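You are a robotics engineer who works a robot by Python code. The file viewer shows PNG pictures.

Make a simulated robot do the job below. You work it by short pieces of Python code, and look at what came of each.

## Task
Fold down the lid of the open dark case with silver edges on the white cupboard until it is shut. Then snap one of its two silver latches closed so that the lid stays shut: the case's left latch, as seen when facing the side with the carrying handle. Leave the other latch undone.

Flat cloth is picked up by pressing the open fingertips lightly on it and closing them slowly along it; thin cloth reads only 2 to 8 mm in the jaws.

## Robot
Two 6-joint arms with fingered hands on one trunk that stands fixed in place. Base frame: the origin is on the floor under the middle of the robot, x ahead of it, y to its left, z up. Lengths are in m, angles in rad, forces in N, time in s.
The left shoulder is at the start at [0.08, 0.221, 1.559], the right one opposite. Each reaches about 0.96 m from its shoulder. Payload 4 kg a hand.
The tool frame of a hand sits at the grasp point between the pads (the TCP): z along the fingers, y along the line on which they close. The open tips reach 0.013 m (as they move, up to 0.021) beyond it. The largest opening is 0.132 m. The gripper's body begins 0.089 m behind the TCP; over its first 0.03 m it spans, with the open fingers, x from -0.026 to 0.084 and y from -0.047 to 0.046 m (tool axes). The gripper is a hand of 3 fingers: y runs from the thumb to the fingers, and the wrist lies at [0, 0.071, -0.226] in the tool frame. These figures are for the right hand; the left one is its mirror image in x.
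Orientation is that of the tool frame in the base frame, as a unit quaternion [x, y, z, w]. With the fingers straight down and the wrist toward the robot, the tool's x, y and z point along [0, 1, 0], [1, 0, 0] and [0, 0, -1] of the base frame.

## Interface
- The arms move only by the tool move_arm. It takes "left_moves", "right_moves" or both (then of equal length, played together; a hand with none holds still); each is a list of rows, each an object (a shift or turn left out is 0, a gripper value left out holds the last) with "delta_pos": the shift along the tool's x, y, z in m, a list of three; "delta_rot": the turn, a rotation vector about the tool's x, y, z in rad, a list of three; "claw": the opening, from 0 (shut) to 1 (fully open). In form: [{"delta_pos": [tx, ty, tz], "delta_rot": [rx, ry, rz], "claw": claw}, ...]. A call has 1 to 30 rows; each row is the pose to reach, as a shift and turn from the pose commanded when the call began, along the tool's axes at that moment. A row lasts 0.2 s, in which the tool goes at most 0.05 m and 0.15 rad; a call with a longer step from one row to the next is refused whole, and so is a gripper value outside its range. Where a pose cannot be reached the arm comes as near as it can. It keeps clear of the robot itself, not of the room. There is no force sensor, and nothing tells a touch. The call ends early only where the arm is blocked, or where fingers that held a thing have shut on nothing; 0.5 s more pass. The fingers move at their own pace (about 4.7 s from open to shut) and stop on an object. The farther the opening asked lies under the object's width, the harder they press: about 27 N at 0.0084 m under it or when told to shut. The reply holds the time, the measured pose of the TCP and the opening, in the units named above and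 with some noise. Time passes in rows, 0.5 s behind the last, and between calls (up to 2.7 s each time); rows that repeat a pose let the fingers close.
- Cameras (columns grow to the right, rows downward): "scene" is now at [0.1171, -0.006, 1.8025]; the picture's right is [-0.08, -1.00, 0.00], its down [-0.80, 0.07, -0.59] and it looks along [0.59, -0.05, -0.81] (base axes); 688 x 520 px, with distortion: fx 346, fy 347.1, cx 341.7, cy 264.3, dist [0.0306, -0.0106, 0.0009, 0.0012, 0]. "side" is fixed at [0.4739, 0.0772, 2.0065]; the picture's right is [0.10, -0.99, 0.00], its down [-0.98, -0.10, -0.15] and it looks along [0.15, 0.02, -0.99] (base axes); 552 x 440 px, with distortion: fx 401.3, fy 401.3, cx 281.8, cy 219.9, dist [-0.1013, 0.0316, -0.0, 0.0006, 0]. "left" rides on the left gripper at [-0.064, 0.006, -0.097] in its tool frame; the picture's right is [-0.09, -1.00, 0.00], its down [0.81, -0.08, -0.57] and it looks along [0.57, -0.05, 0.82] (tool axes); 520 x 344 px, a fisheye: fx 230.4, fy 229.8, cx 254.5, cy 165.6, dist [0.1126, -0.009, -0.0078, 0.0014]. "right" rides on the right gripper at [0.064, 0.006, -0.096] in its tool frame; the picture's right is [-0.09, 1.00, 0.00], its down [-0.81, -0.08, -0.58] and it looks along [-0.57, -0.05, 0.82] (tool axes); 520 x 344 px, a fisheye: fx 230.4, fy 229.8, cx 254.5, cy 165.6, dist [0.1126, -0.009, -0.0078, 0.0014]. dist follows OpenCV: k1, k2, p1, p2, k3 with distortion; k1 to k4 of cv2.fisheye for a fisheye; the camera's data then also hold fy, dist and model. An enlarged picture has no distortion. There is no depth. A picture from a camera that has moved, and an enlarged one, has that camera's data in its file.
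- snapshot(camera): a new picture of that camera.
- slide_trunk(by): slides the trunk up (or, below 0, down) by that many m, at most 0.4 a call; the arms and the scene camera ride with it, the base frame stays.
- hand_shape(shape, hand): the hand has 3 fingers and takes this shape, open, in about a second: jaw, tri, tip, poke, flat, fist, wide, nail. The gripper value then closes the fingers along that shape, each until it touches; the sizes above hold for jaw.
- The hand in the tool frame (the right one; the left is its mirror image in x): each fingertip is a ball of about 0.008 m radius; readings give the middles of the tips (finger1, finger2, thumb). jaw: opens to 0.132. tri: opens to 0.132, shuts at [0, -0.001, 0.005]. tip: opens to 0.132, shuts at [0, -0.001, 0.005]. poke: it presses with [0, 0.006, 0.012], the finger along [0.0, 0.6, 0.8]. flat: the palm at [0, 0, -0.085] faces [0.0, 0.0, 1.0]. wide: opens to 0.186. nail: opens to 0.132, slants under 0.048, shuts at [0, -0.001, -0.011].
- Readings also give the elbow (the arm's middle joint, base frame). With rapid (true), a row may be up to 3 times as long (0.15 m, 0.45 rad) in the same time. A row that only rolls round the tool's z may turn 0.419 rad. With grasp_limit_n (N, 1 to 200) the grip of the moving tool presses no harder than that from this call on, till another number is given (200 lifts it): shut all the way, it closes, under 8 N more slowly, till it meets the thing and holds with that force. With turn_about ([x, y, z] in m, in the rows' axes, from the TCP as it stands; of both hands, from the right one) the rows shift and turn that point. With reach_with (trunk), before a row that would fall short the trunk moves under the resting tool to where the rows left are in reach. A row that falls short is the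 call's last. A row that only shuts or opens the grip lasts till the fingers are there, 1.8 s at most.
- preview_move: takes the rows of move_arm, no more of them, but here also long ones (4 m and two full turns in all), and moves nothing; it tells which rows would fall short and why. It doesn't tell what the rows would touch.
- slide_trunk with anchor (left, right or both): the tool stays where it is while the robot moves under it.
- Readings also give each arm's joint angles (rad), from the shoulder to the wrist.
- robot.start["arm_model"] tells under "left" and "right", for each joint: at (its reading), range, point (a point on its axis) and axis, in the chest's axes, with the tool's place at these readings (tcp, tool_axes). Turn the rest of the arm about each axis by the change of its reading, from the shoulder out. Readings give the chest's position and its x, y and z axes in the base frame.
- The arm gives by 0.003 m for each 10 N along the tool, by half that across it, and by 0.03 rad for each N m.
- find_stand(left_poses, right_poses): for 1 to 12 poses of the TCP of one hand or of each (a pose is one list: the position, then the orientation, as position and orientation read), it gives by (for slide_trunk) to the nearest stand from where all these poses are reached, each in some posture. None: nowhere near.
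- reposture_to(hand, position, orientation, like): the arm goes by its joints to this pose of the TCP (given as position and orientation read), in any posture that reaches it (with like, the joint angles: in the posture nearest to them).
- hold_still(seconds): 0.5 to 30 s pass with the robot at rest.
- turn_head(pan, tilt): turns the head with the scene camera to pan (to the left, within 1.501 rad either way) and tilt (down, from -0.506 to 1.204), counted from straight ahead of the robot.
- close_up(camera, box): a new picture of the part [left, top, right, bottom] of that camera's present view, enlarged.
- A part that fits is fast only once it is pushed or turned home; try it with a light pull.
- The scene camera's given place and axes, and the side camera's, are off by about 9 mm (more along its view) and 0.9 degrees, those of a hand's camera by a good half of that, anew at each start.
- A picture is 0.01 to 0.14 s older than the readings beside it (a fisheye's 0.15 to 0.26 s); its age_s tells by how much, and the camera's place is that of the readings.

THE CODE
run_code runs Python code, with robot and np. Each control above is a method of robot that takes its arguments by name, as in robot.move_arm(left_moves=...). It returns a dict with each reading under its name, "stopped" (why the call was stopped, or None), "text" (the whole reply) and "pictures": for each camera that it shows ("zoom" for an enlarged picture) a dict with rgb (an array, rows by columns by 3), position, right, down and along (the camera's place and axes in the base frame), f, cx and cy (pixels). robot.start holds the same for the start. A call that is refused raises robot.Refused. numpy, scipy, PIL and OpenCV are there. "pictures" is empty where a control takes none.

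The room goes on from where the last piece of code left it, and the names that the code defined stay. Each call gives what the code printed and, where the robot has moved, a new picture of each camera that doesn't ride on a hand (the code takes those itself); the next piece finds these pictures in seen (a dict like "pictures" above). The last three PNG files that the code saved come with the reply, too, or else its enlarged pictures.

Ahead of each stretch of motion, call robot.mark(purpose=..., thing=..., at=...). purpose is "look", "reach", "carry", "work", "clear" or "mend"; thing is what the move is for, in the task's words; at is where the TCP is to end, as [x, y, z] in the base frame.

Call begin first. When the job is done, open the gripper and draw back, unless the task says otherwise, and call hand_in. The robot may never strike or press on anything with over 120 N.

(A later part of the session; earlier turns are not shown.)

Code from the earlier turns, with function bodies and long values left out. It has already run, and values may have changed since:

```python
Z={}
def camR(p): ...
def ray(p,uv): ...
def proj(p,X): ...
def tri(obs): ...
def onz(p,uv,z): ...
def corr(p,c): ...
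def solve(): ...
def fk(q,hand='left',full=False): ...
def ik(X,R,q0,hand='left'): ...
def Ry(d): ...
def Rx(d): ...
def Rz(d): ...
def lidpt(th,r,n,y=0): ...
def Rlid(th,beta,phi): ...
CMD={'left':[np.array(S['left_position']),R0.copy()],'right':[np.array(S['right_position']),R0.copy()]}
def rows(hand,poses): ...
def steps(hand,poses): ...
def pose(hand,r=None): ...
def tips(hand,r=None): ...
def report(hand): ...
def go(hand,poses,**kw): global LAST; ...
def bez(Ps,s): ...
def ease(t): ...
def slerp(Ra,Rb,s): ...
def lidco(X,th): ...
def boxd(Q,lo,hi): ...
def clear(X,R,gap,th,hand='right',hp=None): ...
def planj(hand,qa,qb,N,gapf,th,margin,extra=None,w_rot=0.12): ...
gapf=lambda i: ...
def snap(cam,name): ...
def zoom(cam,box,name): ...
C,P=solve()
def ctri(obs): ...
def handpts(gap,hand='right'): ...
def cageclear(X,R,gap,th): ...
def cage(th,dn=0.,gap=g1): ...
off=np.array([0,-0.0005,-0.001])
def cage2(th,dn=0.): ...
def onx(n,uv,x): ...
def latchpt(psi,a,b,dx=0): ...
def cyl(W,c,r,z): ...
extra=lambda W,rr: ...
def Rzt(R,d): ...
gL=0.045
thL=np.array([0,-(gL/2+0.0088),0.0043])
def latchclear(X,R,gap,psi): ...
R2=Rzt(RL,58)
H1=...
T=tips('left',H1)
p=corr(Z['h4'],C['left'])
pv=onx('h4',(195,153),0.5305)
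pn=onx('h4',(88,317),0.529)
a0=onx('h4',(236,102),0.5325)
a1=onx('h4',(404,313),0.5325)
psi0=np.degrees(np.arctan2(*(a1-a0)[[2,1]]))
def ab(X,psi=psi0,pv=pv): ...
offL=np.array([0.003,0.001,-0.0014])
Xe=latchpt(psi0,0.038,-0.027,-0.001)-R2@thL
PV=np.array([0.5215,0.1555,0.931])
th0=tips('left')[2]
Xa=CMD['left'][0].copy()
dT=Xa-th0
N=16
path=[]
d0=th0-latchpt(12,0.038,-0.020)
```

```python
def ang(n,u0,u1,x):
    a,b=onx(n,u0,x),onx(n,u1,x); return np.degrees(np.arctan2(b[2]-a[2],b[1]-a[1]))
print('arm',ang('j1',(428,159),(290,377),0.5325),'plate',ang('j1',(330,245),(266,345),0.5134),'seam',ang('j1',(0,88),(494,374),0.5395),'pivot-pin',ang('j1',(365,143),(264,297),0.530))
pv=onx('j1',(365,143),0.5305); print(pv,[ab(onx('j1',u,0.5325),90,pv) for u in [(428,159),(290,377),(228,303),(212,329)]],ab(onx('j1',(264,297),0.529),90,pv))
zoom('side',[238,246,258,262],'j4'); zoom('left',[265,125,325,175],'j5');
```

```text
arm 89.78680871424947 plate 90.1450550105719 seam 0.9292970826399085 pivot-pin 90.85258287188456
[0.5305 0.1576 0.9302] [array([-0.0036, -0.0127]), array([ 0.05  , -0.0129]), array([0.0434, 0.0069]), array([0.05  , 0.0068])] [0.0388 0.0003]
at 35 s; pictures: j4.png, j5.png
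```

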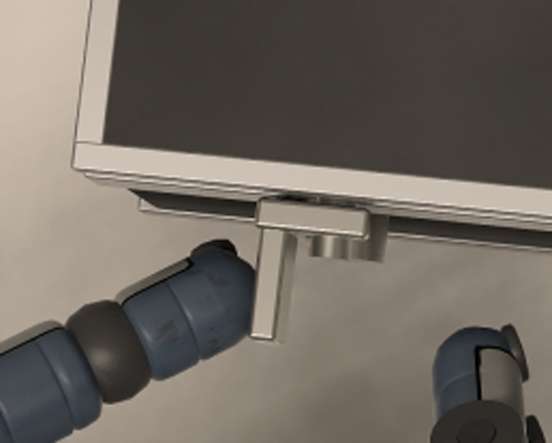

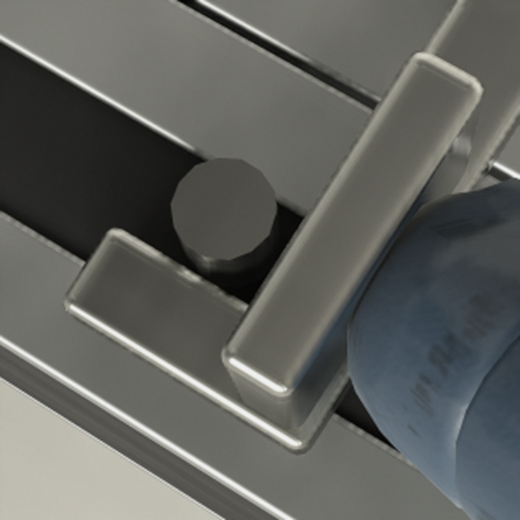

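```python
Xa=CMD['left'][0].copy()
path=[(Xa+np.array([0,-0.0023,0])*s,R2) for s in (0.5,1.0)]
robot.mark(purpose='work',thing='left latch',at=path[-1][0].tolist())
go('left',path); print(ab(tips('left')[2],90,PV))
zoom('left',[200,60,370,210],'k1'); zoom('side',[238,246,258,262],'k2'); zoom('left',[265,125,325,175],'k3');
```

```text
t 35.3 stopped None chest [0.0014, 0.0005, 1.5575]
left pos [0.5073 0.1494 0.9848] err [-0.0031  0.0006  0.0011] roterr [ 0.0027 -0.0012  0.0004] gap 0.0459 
 tips [[-0.0125, 0.0295, 0.0051], [0.0118, 0.03, 0.0048], [0.0001, -0.0312, 0.0038]] q [-0.073, -0.351, 0.0, 1.831, -0.337, -0.675, -1.045]
[[0.4948 0.1195 0.9868]
 [0.5097 0.1242 1.0054]
 [0.5189 0.1737 0.9686]]
[ 0.0376 -0.0182]
at 35 s; pictures: scene, side, k1.png, k2.png, k3.png
```

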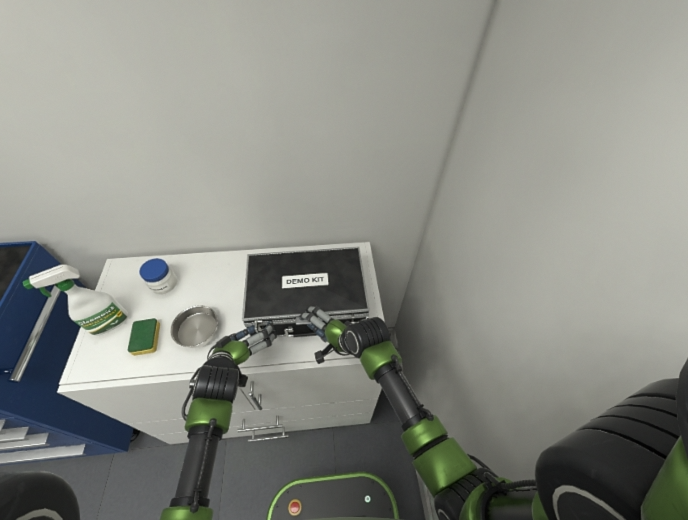

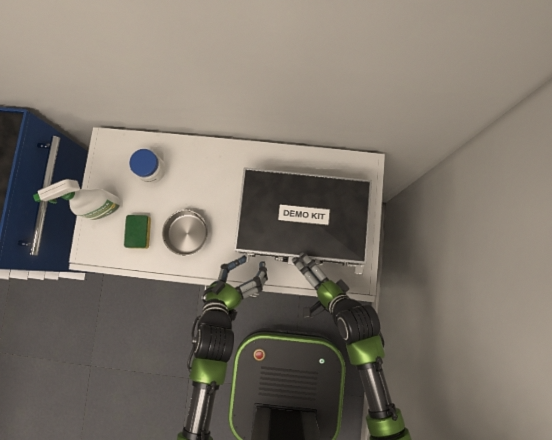

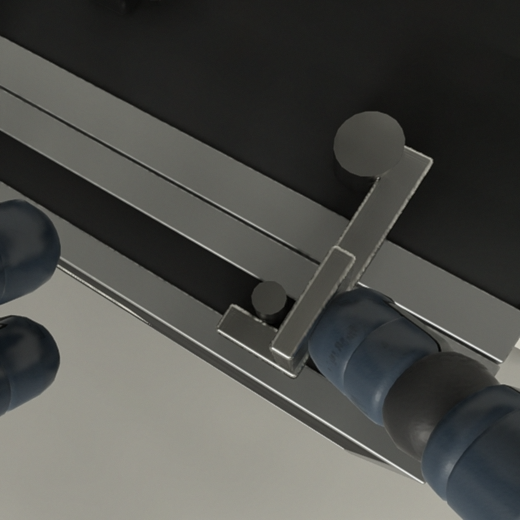

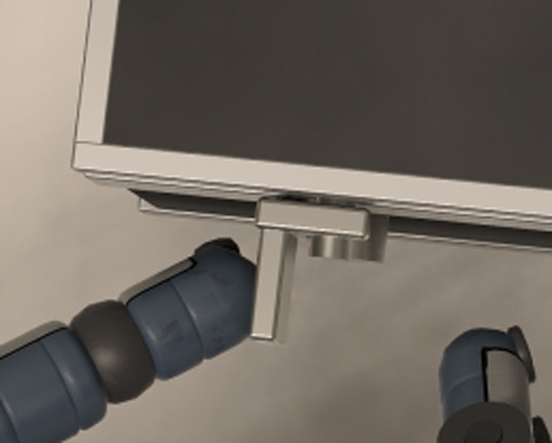

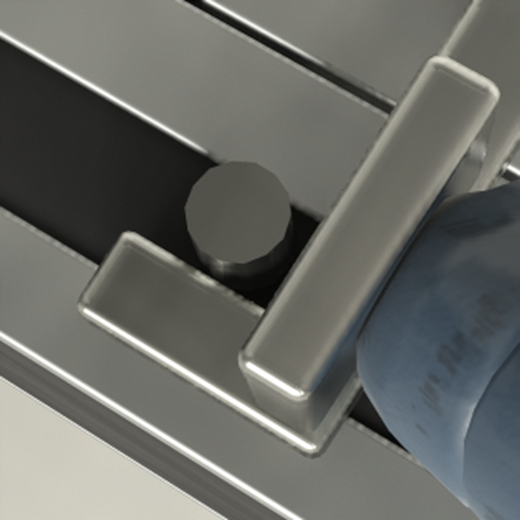

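```python
Xl,Rl=CMD['left']; Xr,Rr=CMD['right']; N=18
pl=[];pr=[]
for i in range(1,N+1):
    s=ease(i/N)
    pl.append((bez([Xl,Xl+[-0.025,0.025,0.0],Xl+[-0.055,0.05,0.025],Xl+[-0.06,0.08,0.075]],s),Rl,1.0))
    pr.append((bez([Xr,Xr+[-0.04,-0.008,0.006],Xr+[-0.07,-0.03,0.02],Xr+[-0.075,-0.07,0.08]],s),Rr,1.0))
for i in range(0,N,2):
    g=min(0.132,0.023+0.028*0.2*i)
    print({k:round(float(v)*1000) for k,v in cageclear(pr[i][0]-off,Rr,g,0).items()},{k:round(float(v)*1000) for k,v in cageclear(pr[i][0]-off,Rr,0.023,0).items() if k=='t_tab'},clear(pr[i][0],Rr,g,0)['top'],latchclear(pl[i][0]-offL,Rl,min(0.132,g+0.022),90))
t=robot.preview_move(left_moves=rows('left',pl),right_moves=rows('right',pr))['text']; print(t)
```

```text
{'f_lid': -1, 'f_tab': 5, 't_lid': 6, 't_tab': 10, 'body': 54, 'base': 3, 'wall': 328} {'t_tab': 10} (0.0719, 48) {'tip': -3.1, 'link': 3.9, 'fing': 40.9, 'arm': 6.2, 'case': 12.5, 'pin': 9.6, 'top': 97.3, 'bowl': 117.4, 'other': 68.1}
{'f_lid': 5, 'f_tab': 11, 't_lid': 16, 't_tab': 14, 'body': 62, 'base': 6, 'wall': 334} {'t_tab': 9} (0.0727, 48) {'tip': 6.5, 'link': 12.9, 'fing': 43.5, 'arm': 13.7, 'case': 15.9, 'pin': 19.5, 'top': 95.1, 'bowl': 116.4, 'other': 71.0}
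{'f_lid': 17, 'f_tab': 20, 't_lid': 30, 't_tab': 20, 'body': 75, 'base': 14, 'wall': 345} {'t_tab': 10} (0.0742, 41) {'tip': 20.3, 'link': 26.8, 'fing': 46.8, 'arm': 28.1, 'case': 23.2, 'pin': 34.7, 'top': 94.7, 'bowl': 112.8, 'other': 78.5}
{'f_lid': 34, 'f_tab': 31, 't_lid': 46, 't_tab': 31, 'body': 91, 'base': 30, 'wall': 359} {'t_tab': 20} (0.077, 41) {'tip': 38.2, 'link': 44.5, 'fing': 54.9, 'arm': 46.6, 'case': 34.4, 'pin': 53.3, 'top': 97.9, 'bowl': 110.7, 'other': 90.1}
{'f_lid': 53, 'f_tab': 48, 't_lid': 61, 't_tab': 43, 'body': 108, 'base': 46, 'wall': 372} {'t_tab': 33} (0.0837, 41) {'tip': 58.0, 'link': 64.1, 'fing': 69.0, 'arm': 66.6, 'case': 50.5, 'pin': 73.5, 'top': 105.6, 'bowl': 109.5, 'other': 104.6}
{'f_lid': 75, 'f_tab': 69, 't_lid': 74, 't_tab': 56, 'body': 124, 'base': 61, 'wall': 382} {'t_tab': 47} (0.0936, 36) {'tip': 78.3, 'link': 84.3, 'fing': 86.6, 'arm': 86.5, 'case': 67.6, 'pin': 94.0, 'top': 117.3, 'bowl': 111.6, 'other': 117.1}
{'f_lid': 96, 'f_tab': 93, 't_lid': 83, 't_tab': 69, 'body': 138, 'base': 74, 'wall': 388} {'t_tab': 63} (0.1054, 36) {'tip': 98.1, 'link': 104.0, 'fing': 104.0, 'arm': 105.6, 'case': 84.1, 'pin': 113.7, 'top': 131.0, 'bowl': 117.3, 'other': 125.3}
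{'f_lid': 117, 'f_tab': 116, 't_lid': 88, 't_tab': 81, 'body': 150, 'base': 85, 'wall': 390} {'t_tab': 78} (0.1169, 36) {'tip': 115.1, 'link': 120.8, 'fing': 119.7, 'arm': 121.9, 'case': 98.7, 'pin': 130.4, 'top': 143.3, 'bowl': 123.7, 'other': 133.7}
{'f_lid': 131, 'f_tab': 133, 't_lid': 91, 't_tab': 89, 'body': 157, 'base': 92, 'wall': 390} {'t_tab': 89} (0.1227, 36) {'tip': 125.8, 'link': 131.2, 'fing': 129.7, 'arm': 132.0, 'case': 107.8, 'pin': 140.9, 'top': 150.6, 'bowl': 127.8, 'other': 139.1}
left hand would fall short: row 16, 17, 18 (row 16: the arm would meet the robot's body; short by 0.004 m and 0.0 rad; no clear posture reaches the last pose from here; it does with the tool turned by [0.157, 0.052, 0.192] rad about the base axes; with reach_with the robot looks for a place from which the rows are in reach)
left fingertips at the last pose, as now bent (base frame): [[0.435, 0.198, 1.063], [0.45, 0.202, 1.081], [0.46, 0.252, 1.043]]
right fingertips at the last pose, as now bent (base frame): [[0.452, -0.028, 1.072], [0.47, -0.045, 1.072], [0.45, -0.048, 1.036]]
at 35 s; pictures: scene, side
```

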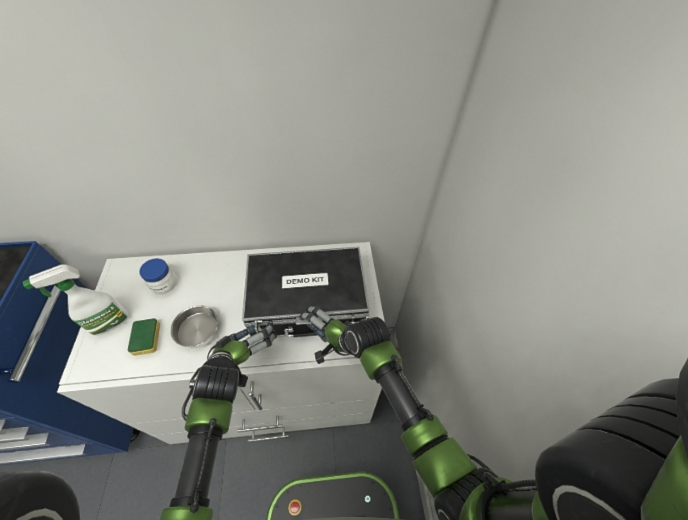

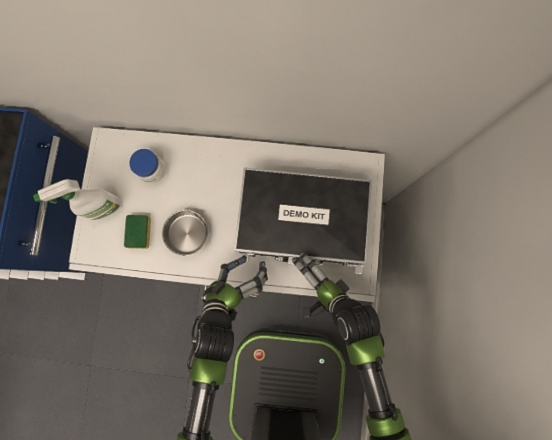

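```python
pl=[];pr=[]; N=19
for i in range(1,N+1):
    s=ease(i/N)
    pl.append((bez([Xl,Xl+[-0.022,0.022,0.002],Xl+[-0.04,0.04,0.035],Xl+[-0.04,0.065,0.095]],s),Rz(8*s)@Rl,1.0))
    pr.append((bez([Xr,Xr+[-0.04,-0.008,0.006],Xr+[-0.062,-0.025,0.025],Xr+[-0.06,-0.055,0.10]],s),Rr,1.0 if i>1 else None))
print(min(cageclear(p[0]-off,p[1],0.023,0)['t_tab'] for p in pr))
t=robot.preview_move(left_moves=rows('left',pl),right_moves=rows('right',pr))['text']; print(t)
if 'every row is in reach' in t:
    robot.mark(purpose='clear',thing='left latch and lid of the case',at=pl[-1][0].tolist())
    LAST=robot.move_arm(left_moves=rows('left',pl),right_moves=rows('right',pr))
    CMD['left']=list(pl[-1][:2]); CMD['right']=list(pr[-1][:2]); report('left'); report('right')
    zoom('scene',[225,240,385,360],'m1'); snap('left','m2'); zoom('side',[215,155,395,295],'m3')
```

```text
0.007883724391278574
every row is in reach
left fingertips at the last pose, as now bent (base frame): [[0.46, 0.181, 1.083], [0.474, 0.188, 1.101], [0.476, 0.239, 1.063]]
right fingertips at the last pose, as now bent (base frame): [[0.468, -0.013, 1.092], [0.485, -0.03, 1.092], [0.465, -0.033, 1.056]]
t 40.3 stopped None chest [0.0012, 0.0004, 1.5588]
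left pos [0.4686 0.2127 1.08  ] err [-0.0018 -0.0011  0.0013] roterr [-0.0019  0.0042 -0.0031] gap 0.1315 
 tips [[-0.0121, 0.0736, 0.0053], [0.0121, 0.0739, 0.0048], [-0.0001, -0.0763, 0.0041]] q [0.105, -0.494, 0.0, 2.203, -0.225, -0.89, -1.196]
[[0.4534 0.1432 1.1031]
 [0.4675 0.1502 1.1215]
 [0.4843 0.2772 1.0421]]
t 40.3 stopped None chest [0.0012, 0.0004, 1.5588]
right pos [ 0.4681 -0.0303  1.0746] err [-0.0008 -0.0005 -0.0011] roterr [-0.0002  0.0002  0.0002] gap 0.1318 
 tips [[0.0119, 0.0745, 0.0053], [-0.0122, 0.0734, 0.005], [-0.0001, -0.075, 0.0036]] q [-0.232, -0.307, 0.0, 2.094, 0.25, -1.365, -0.559]
[[ 0.4821  0.0017  1.1417]
 [ 0.4988 -0.0157  1.141 ]
 [ 0.4514 -0.0483  1.0036]]
at 40 s; pictures: scene, side, m1.png, m2.png, m3.png
```

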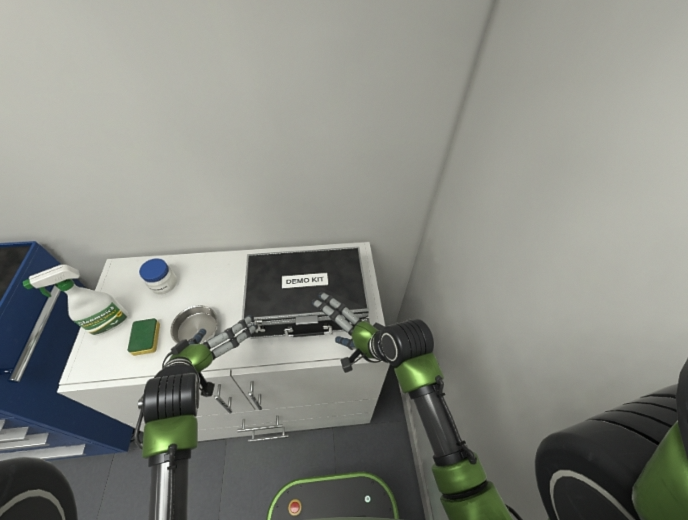

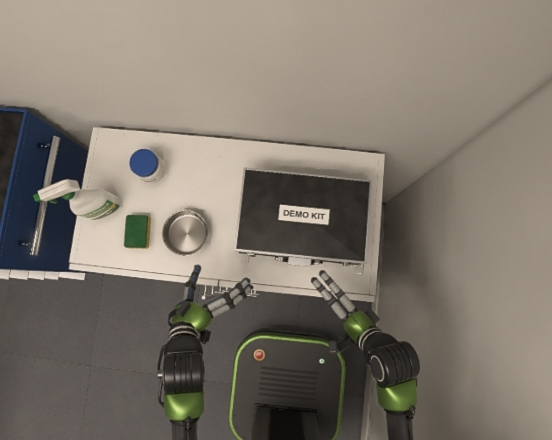

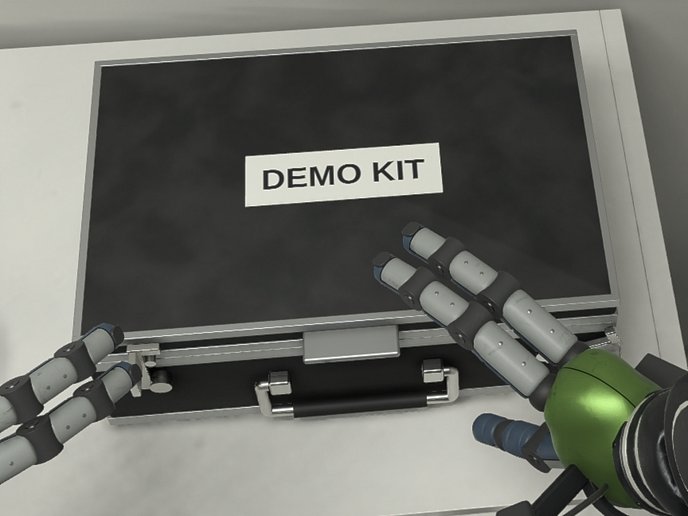

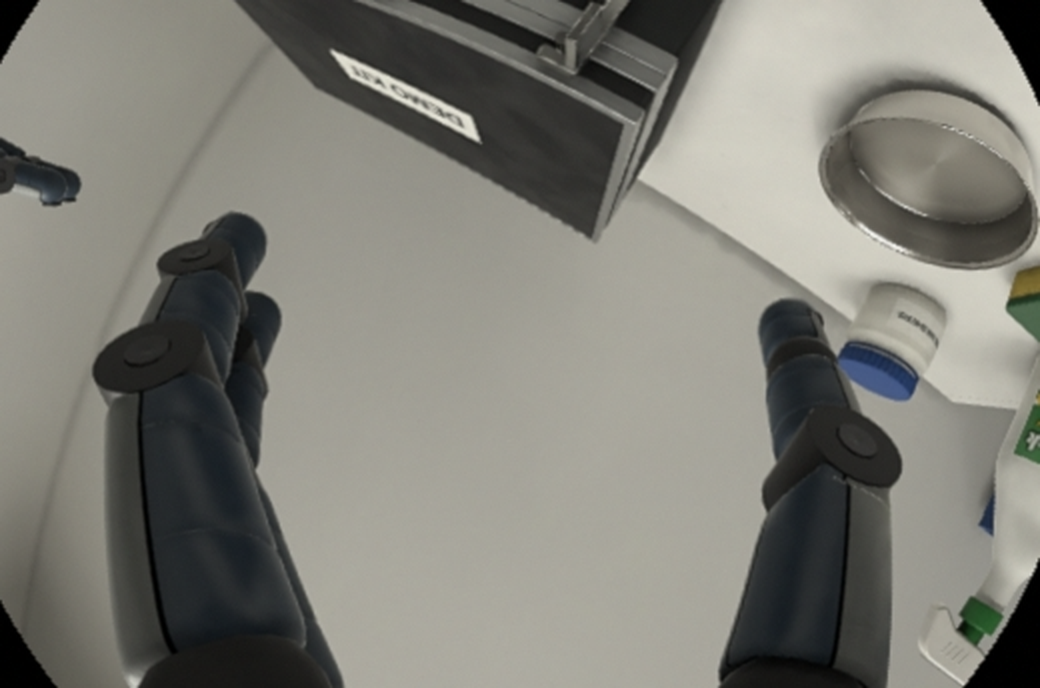

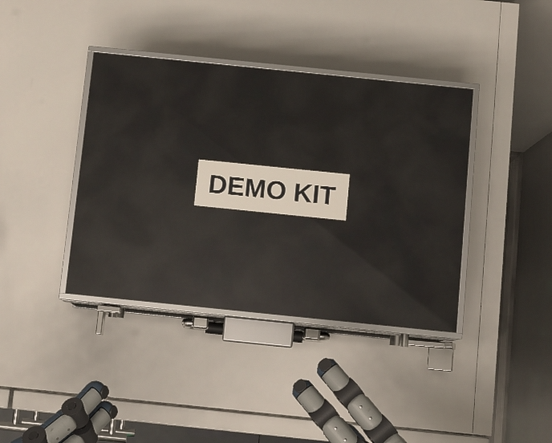

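```python
zoom('side',[238,246,258,262],'n1'); zoom('scene',[245,310,285,340],'n2'); zoom('left',[250,0,350,70],'n3');
```

```text
at 40 s; pictures: n1.png, n2.png, n3.png
```

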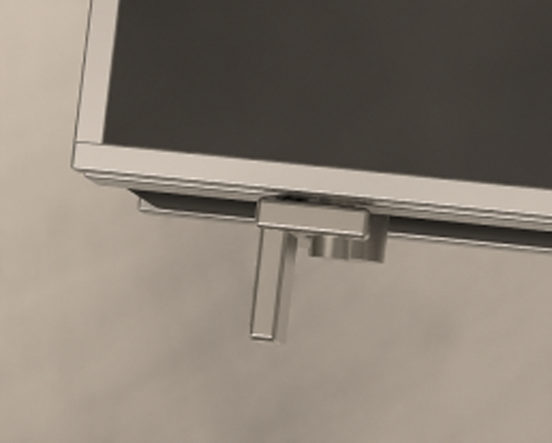

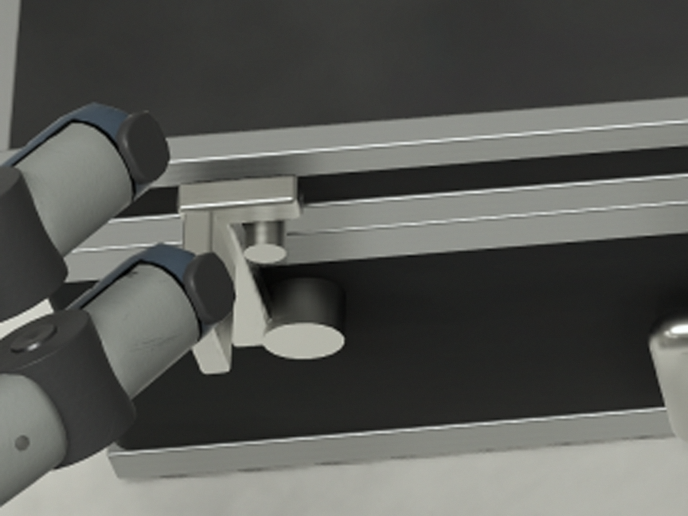

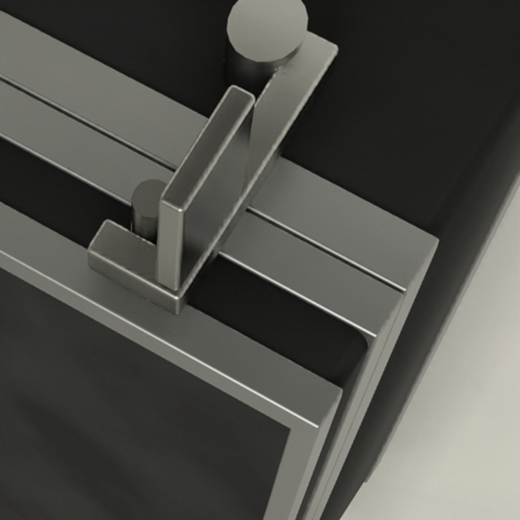

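Request:
hand_in()

```text
Handed in.
```

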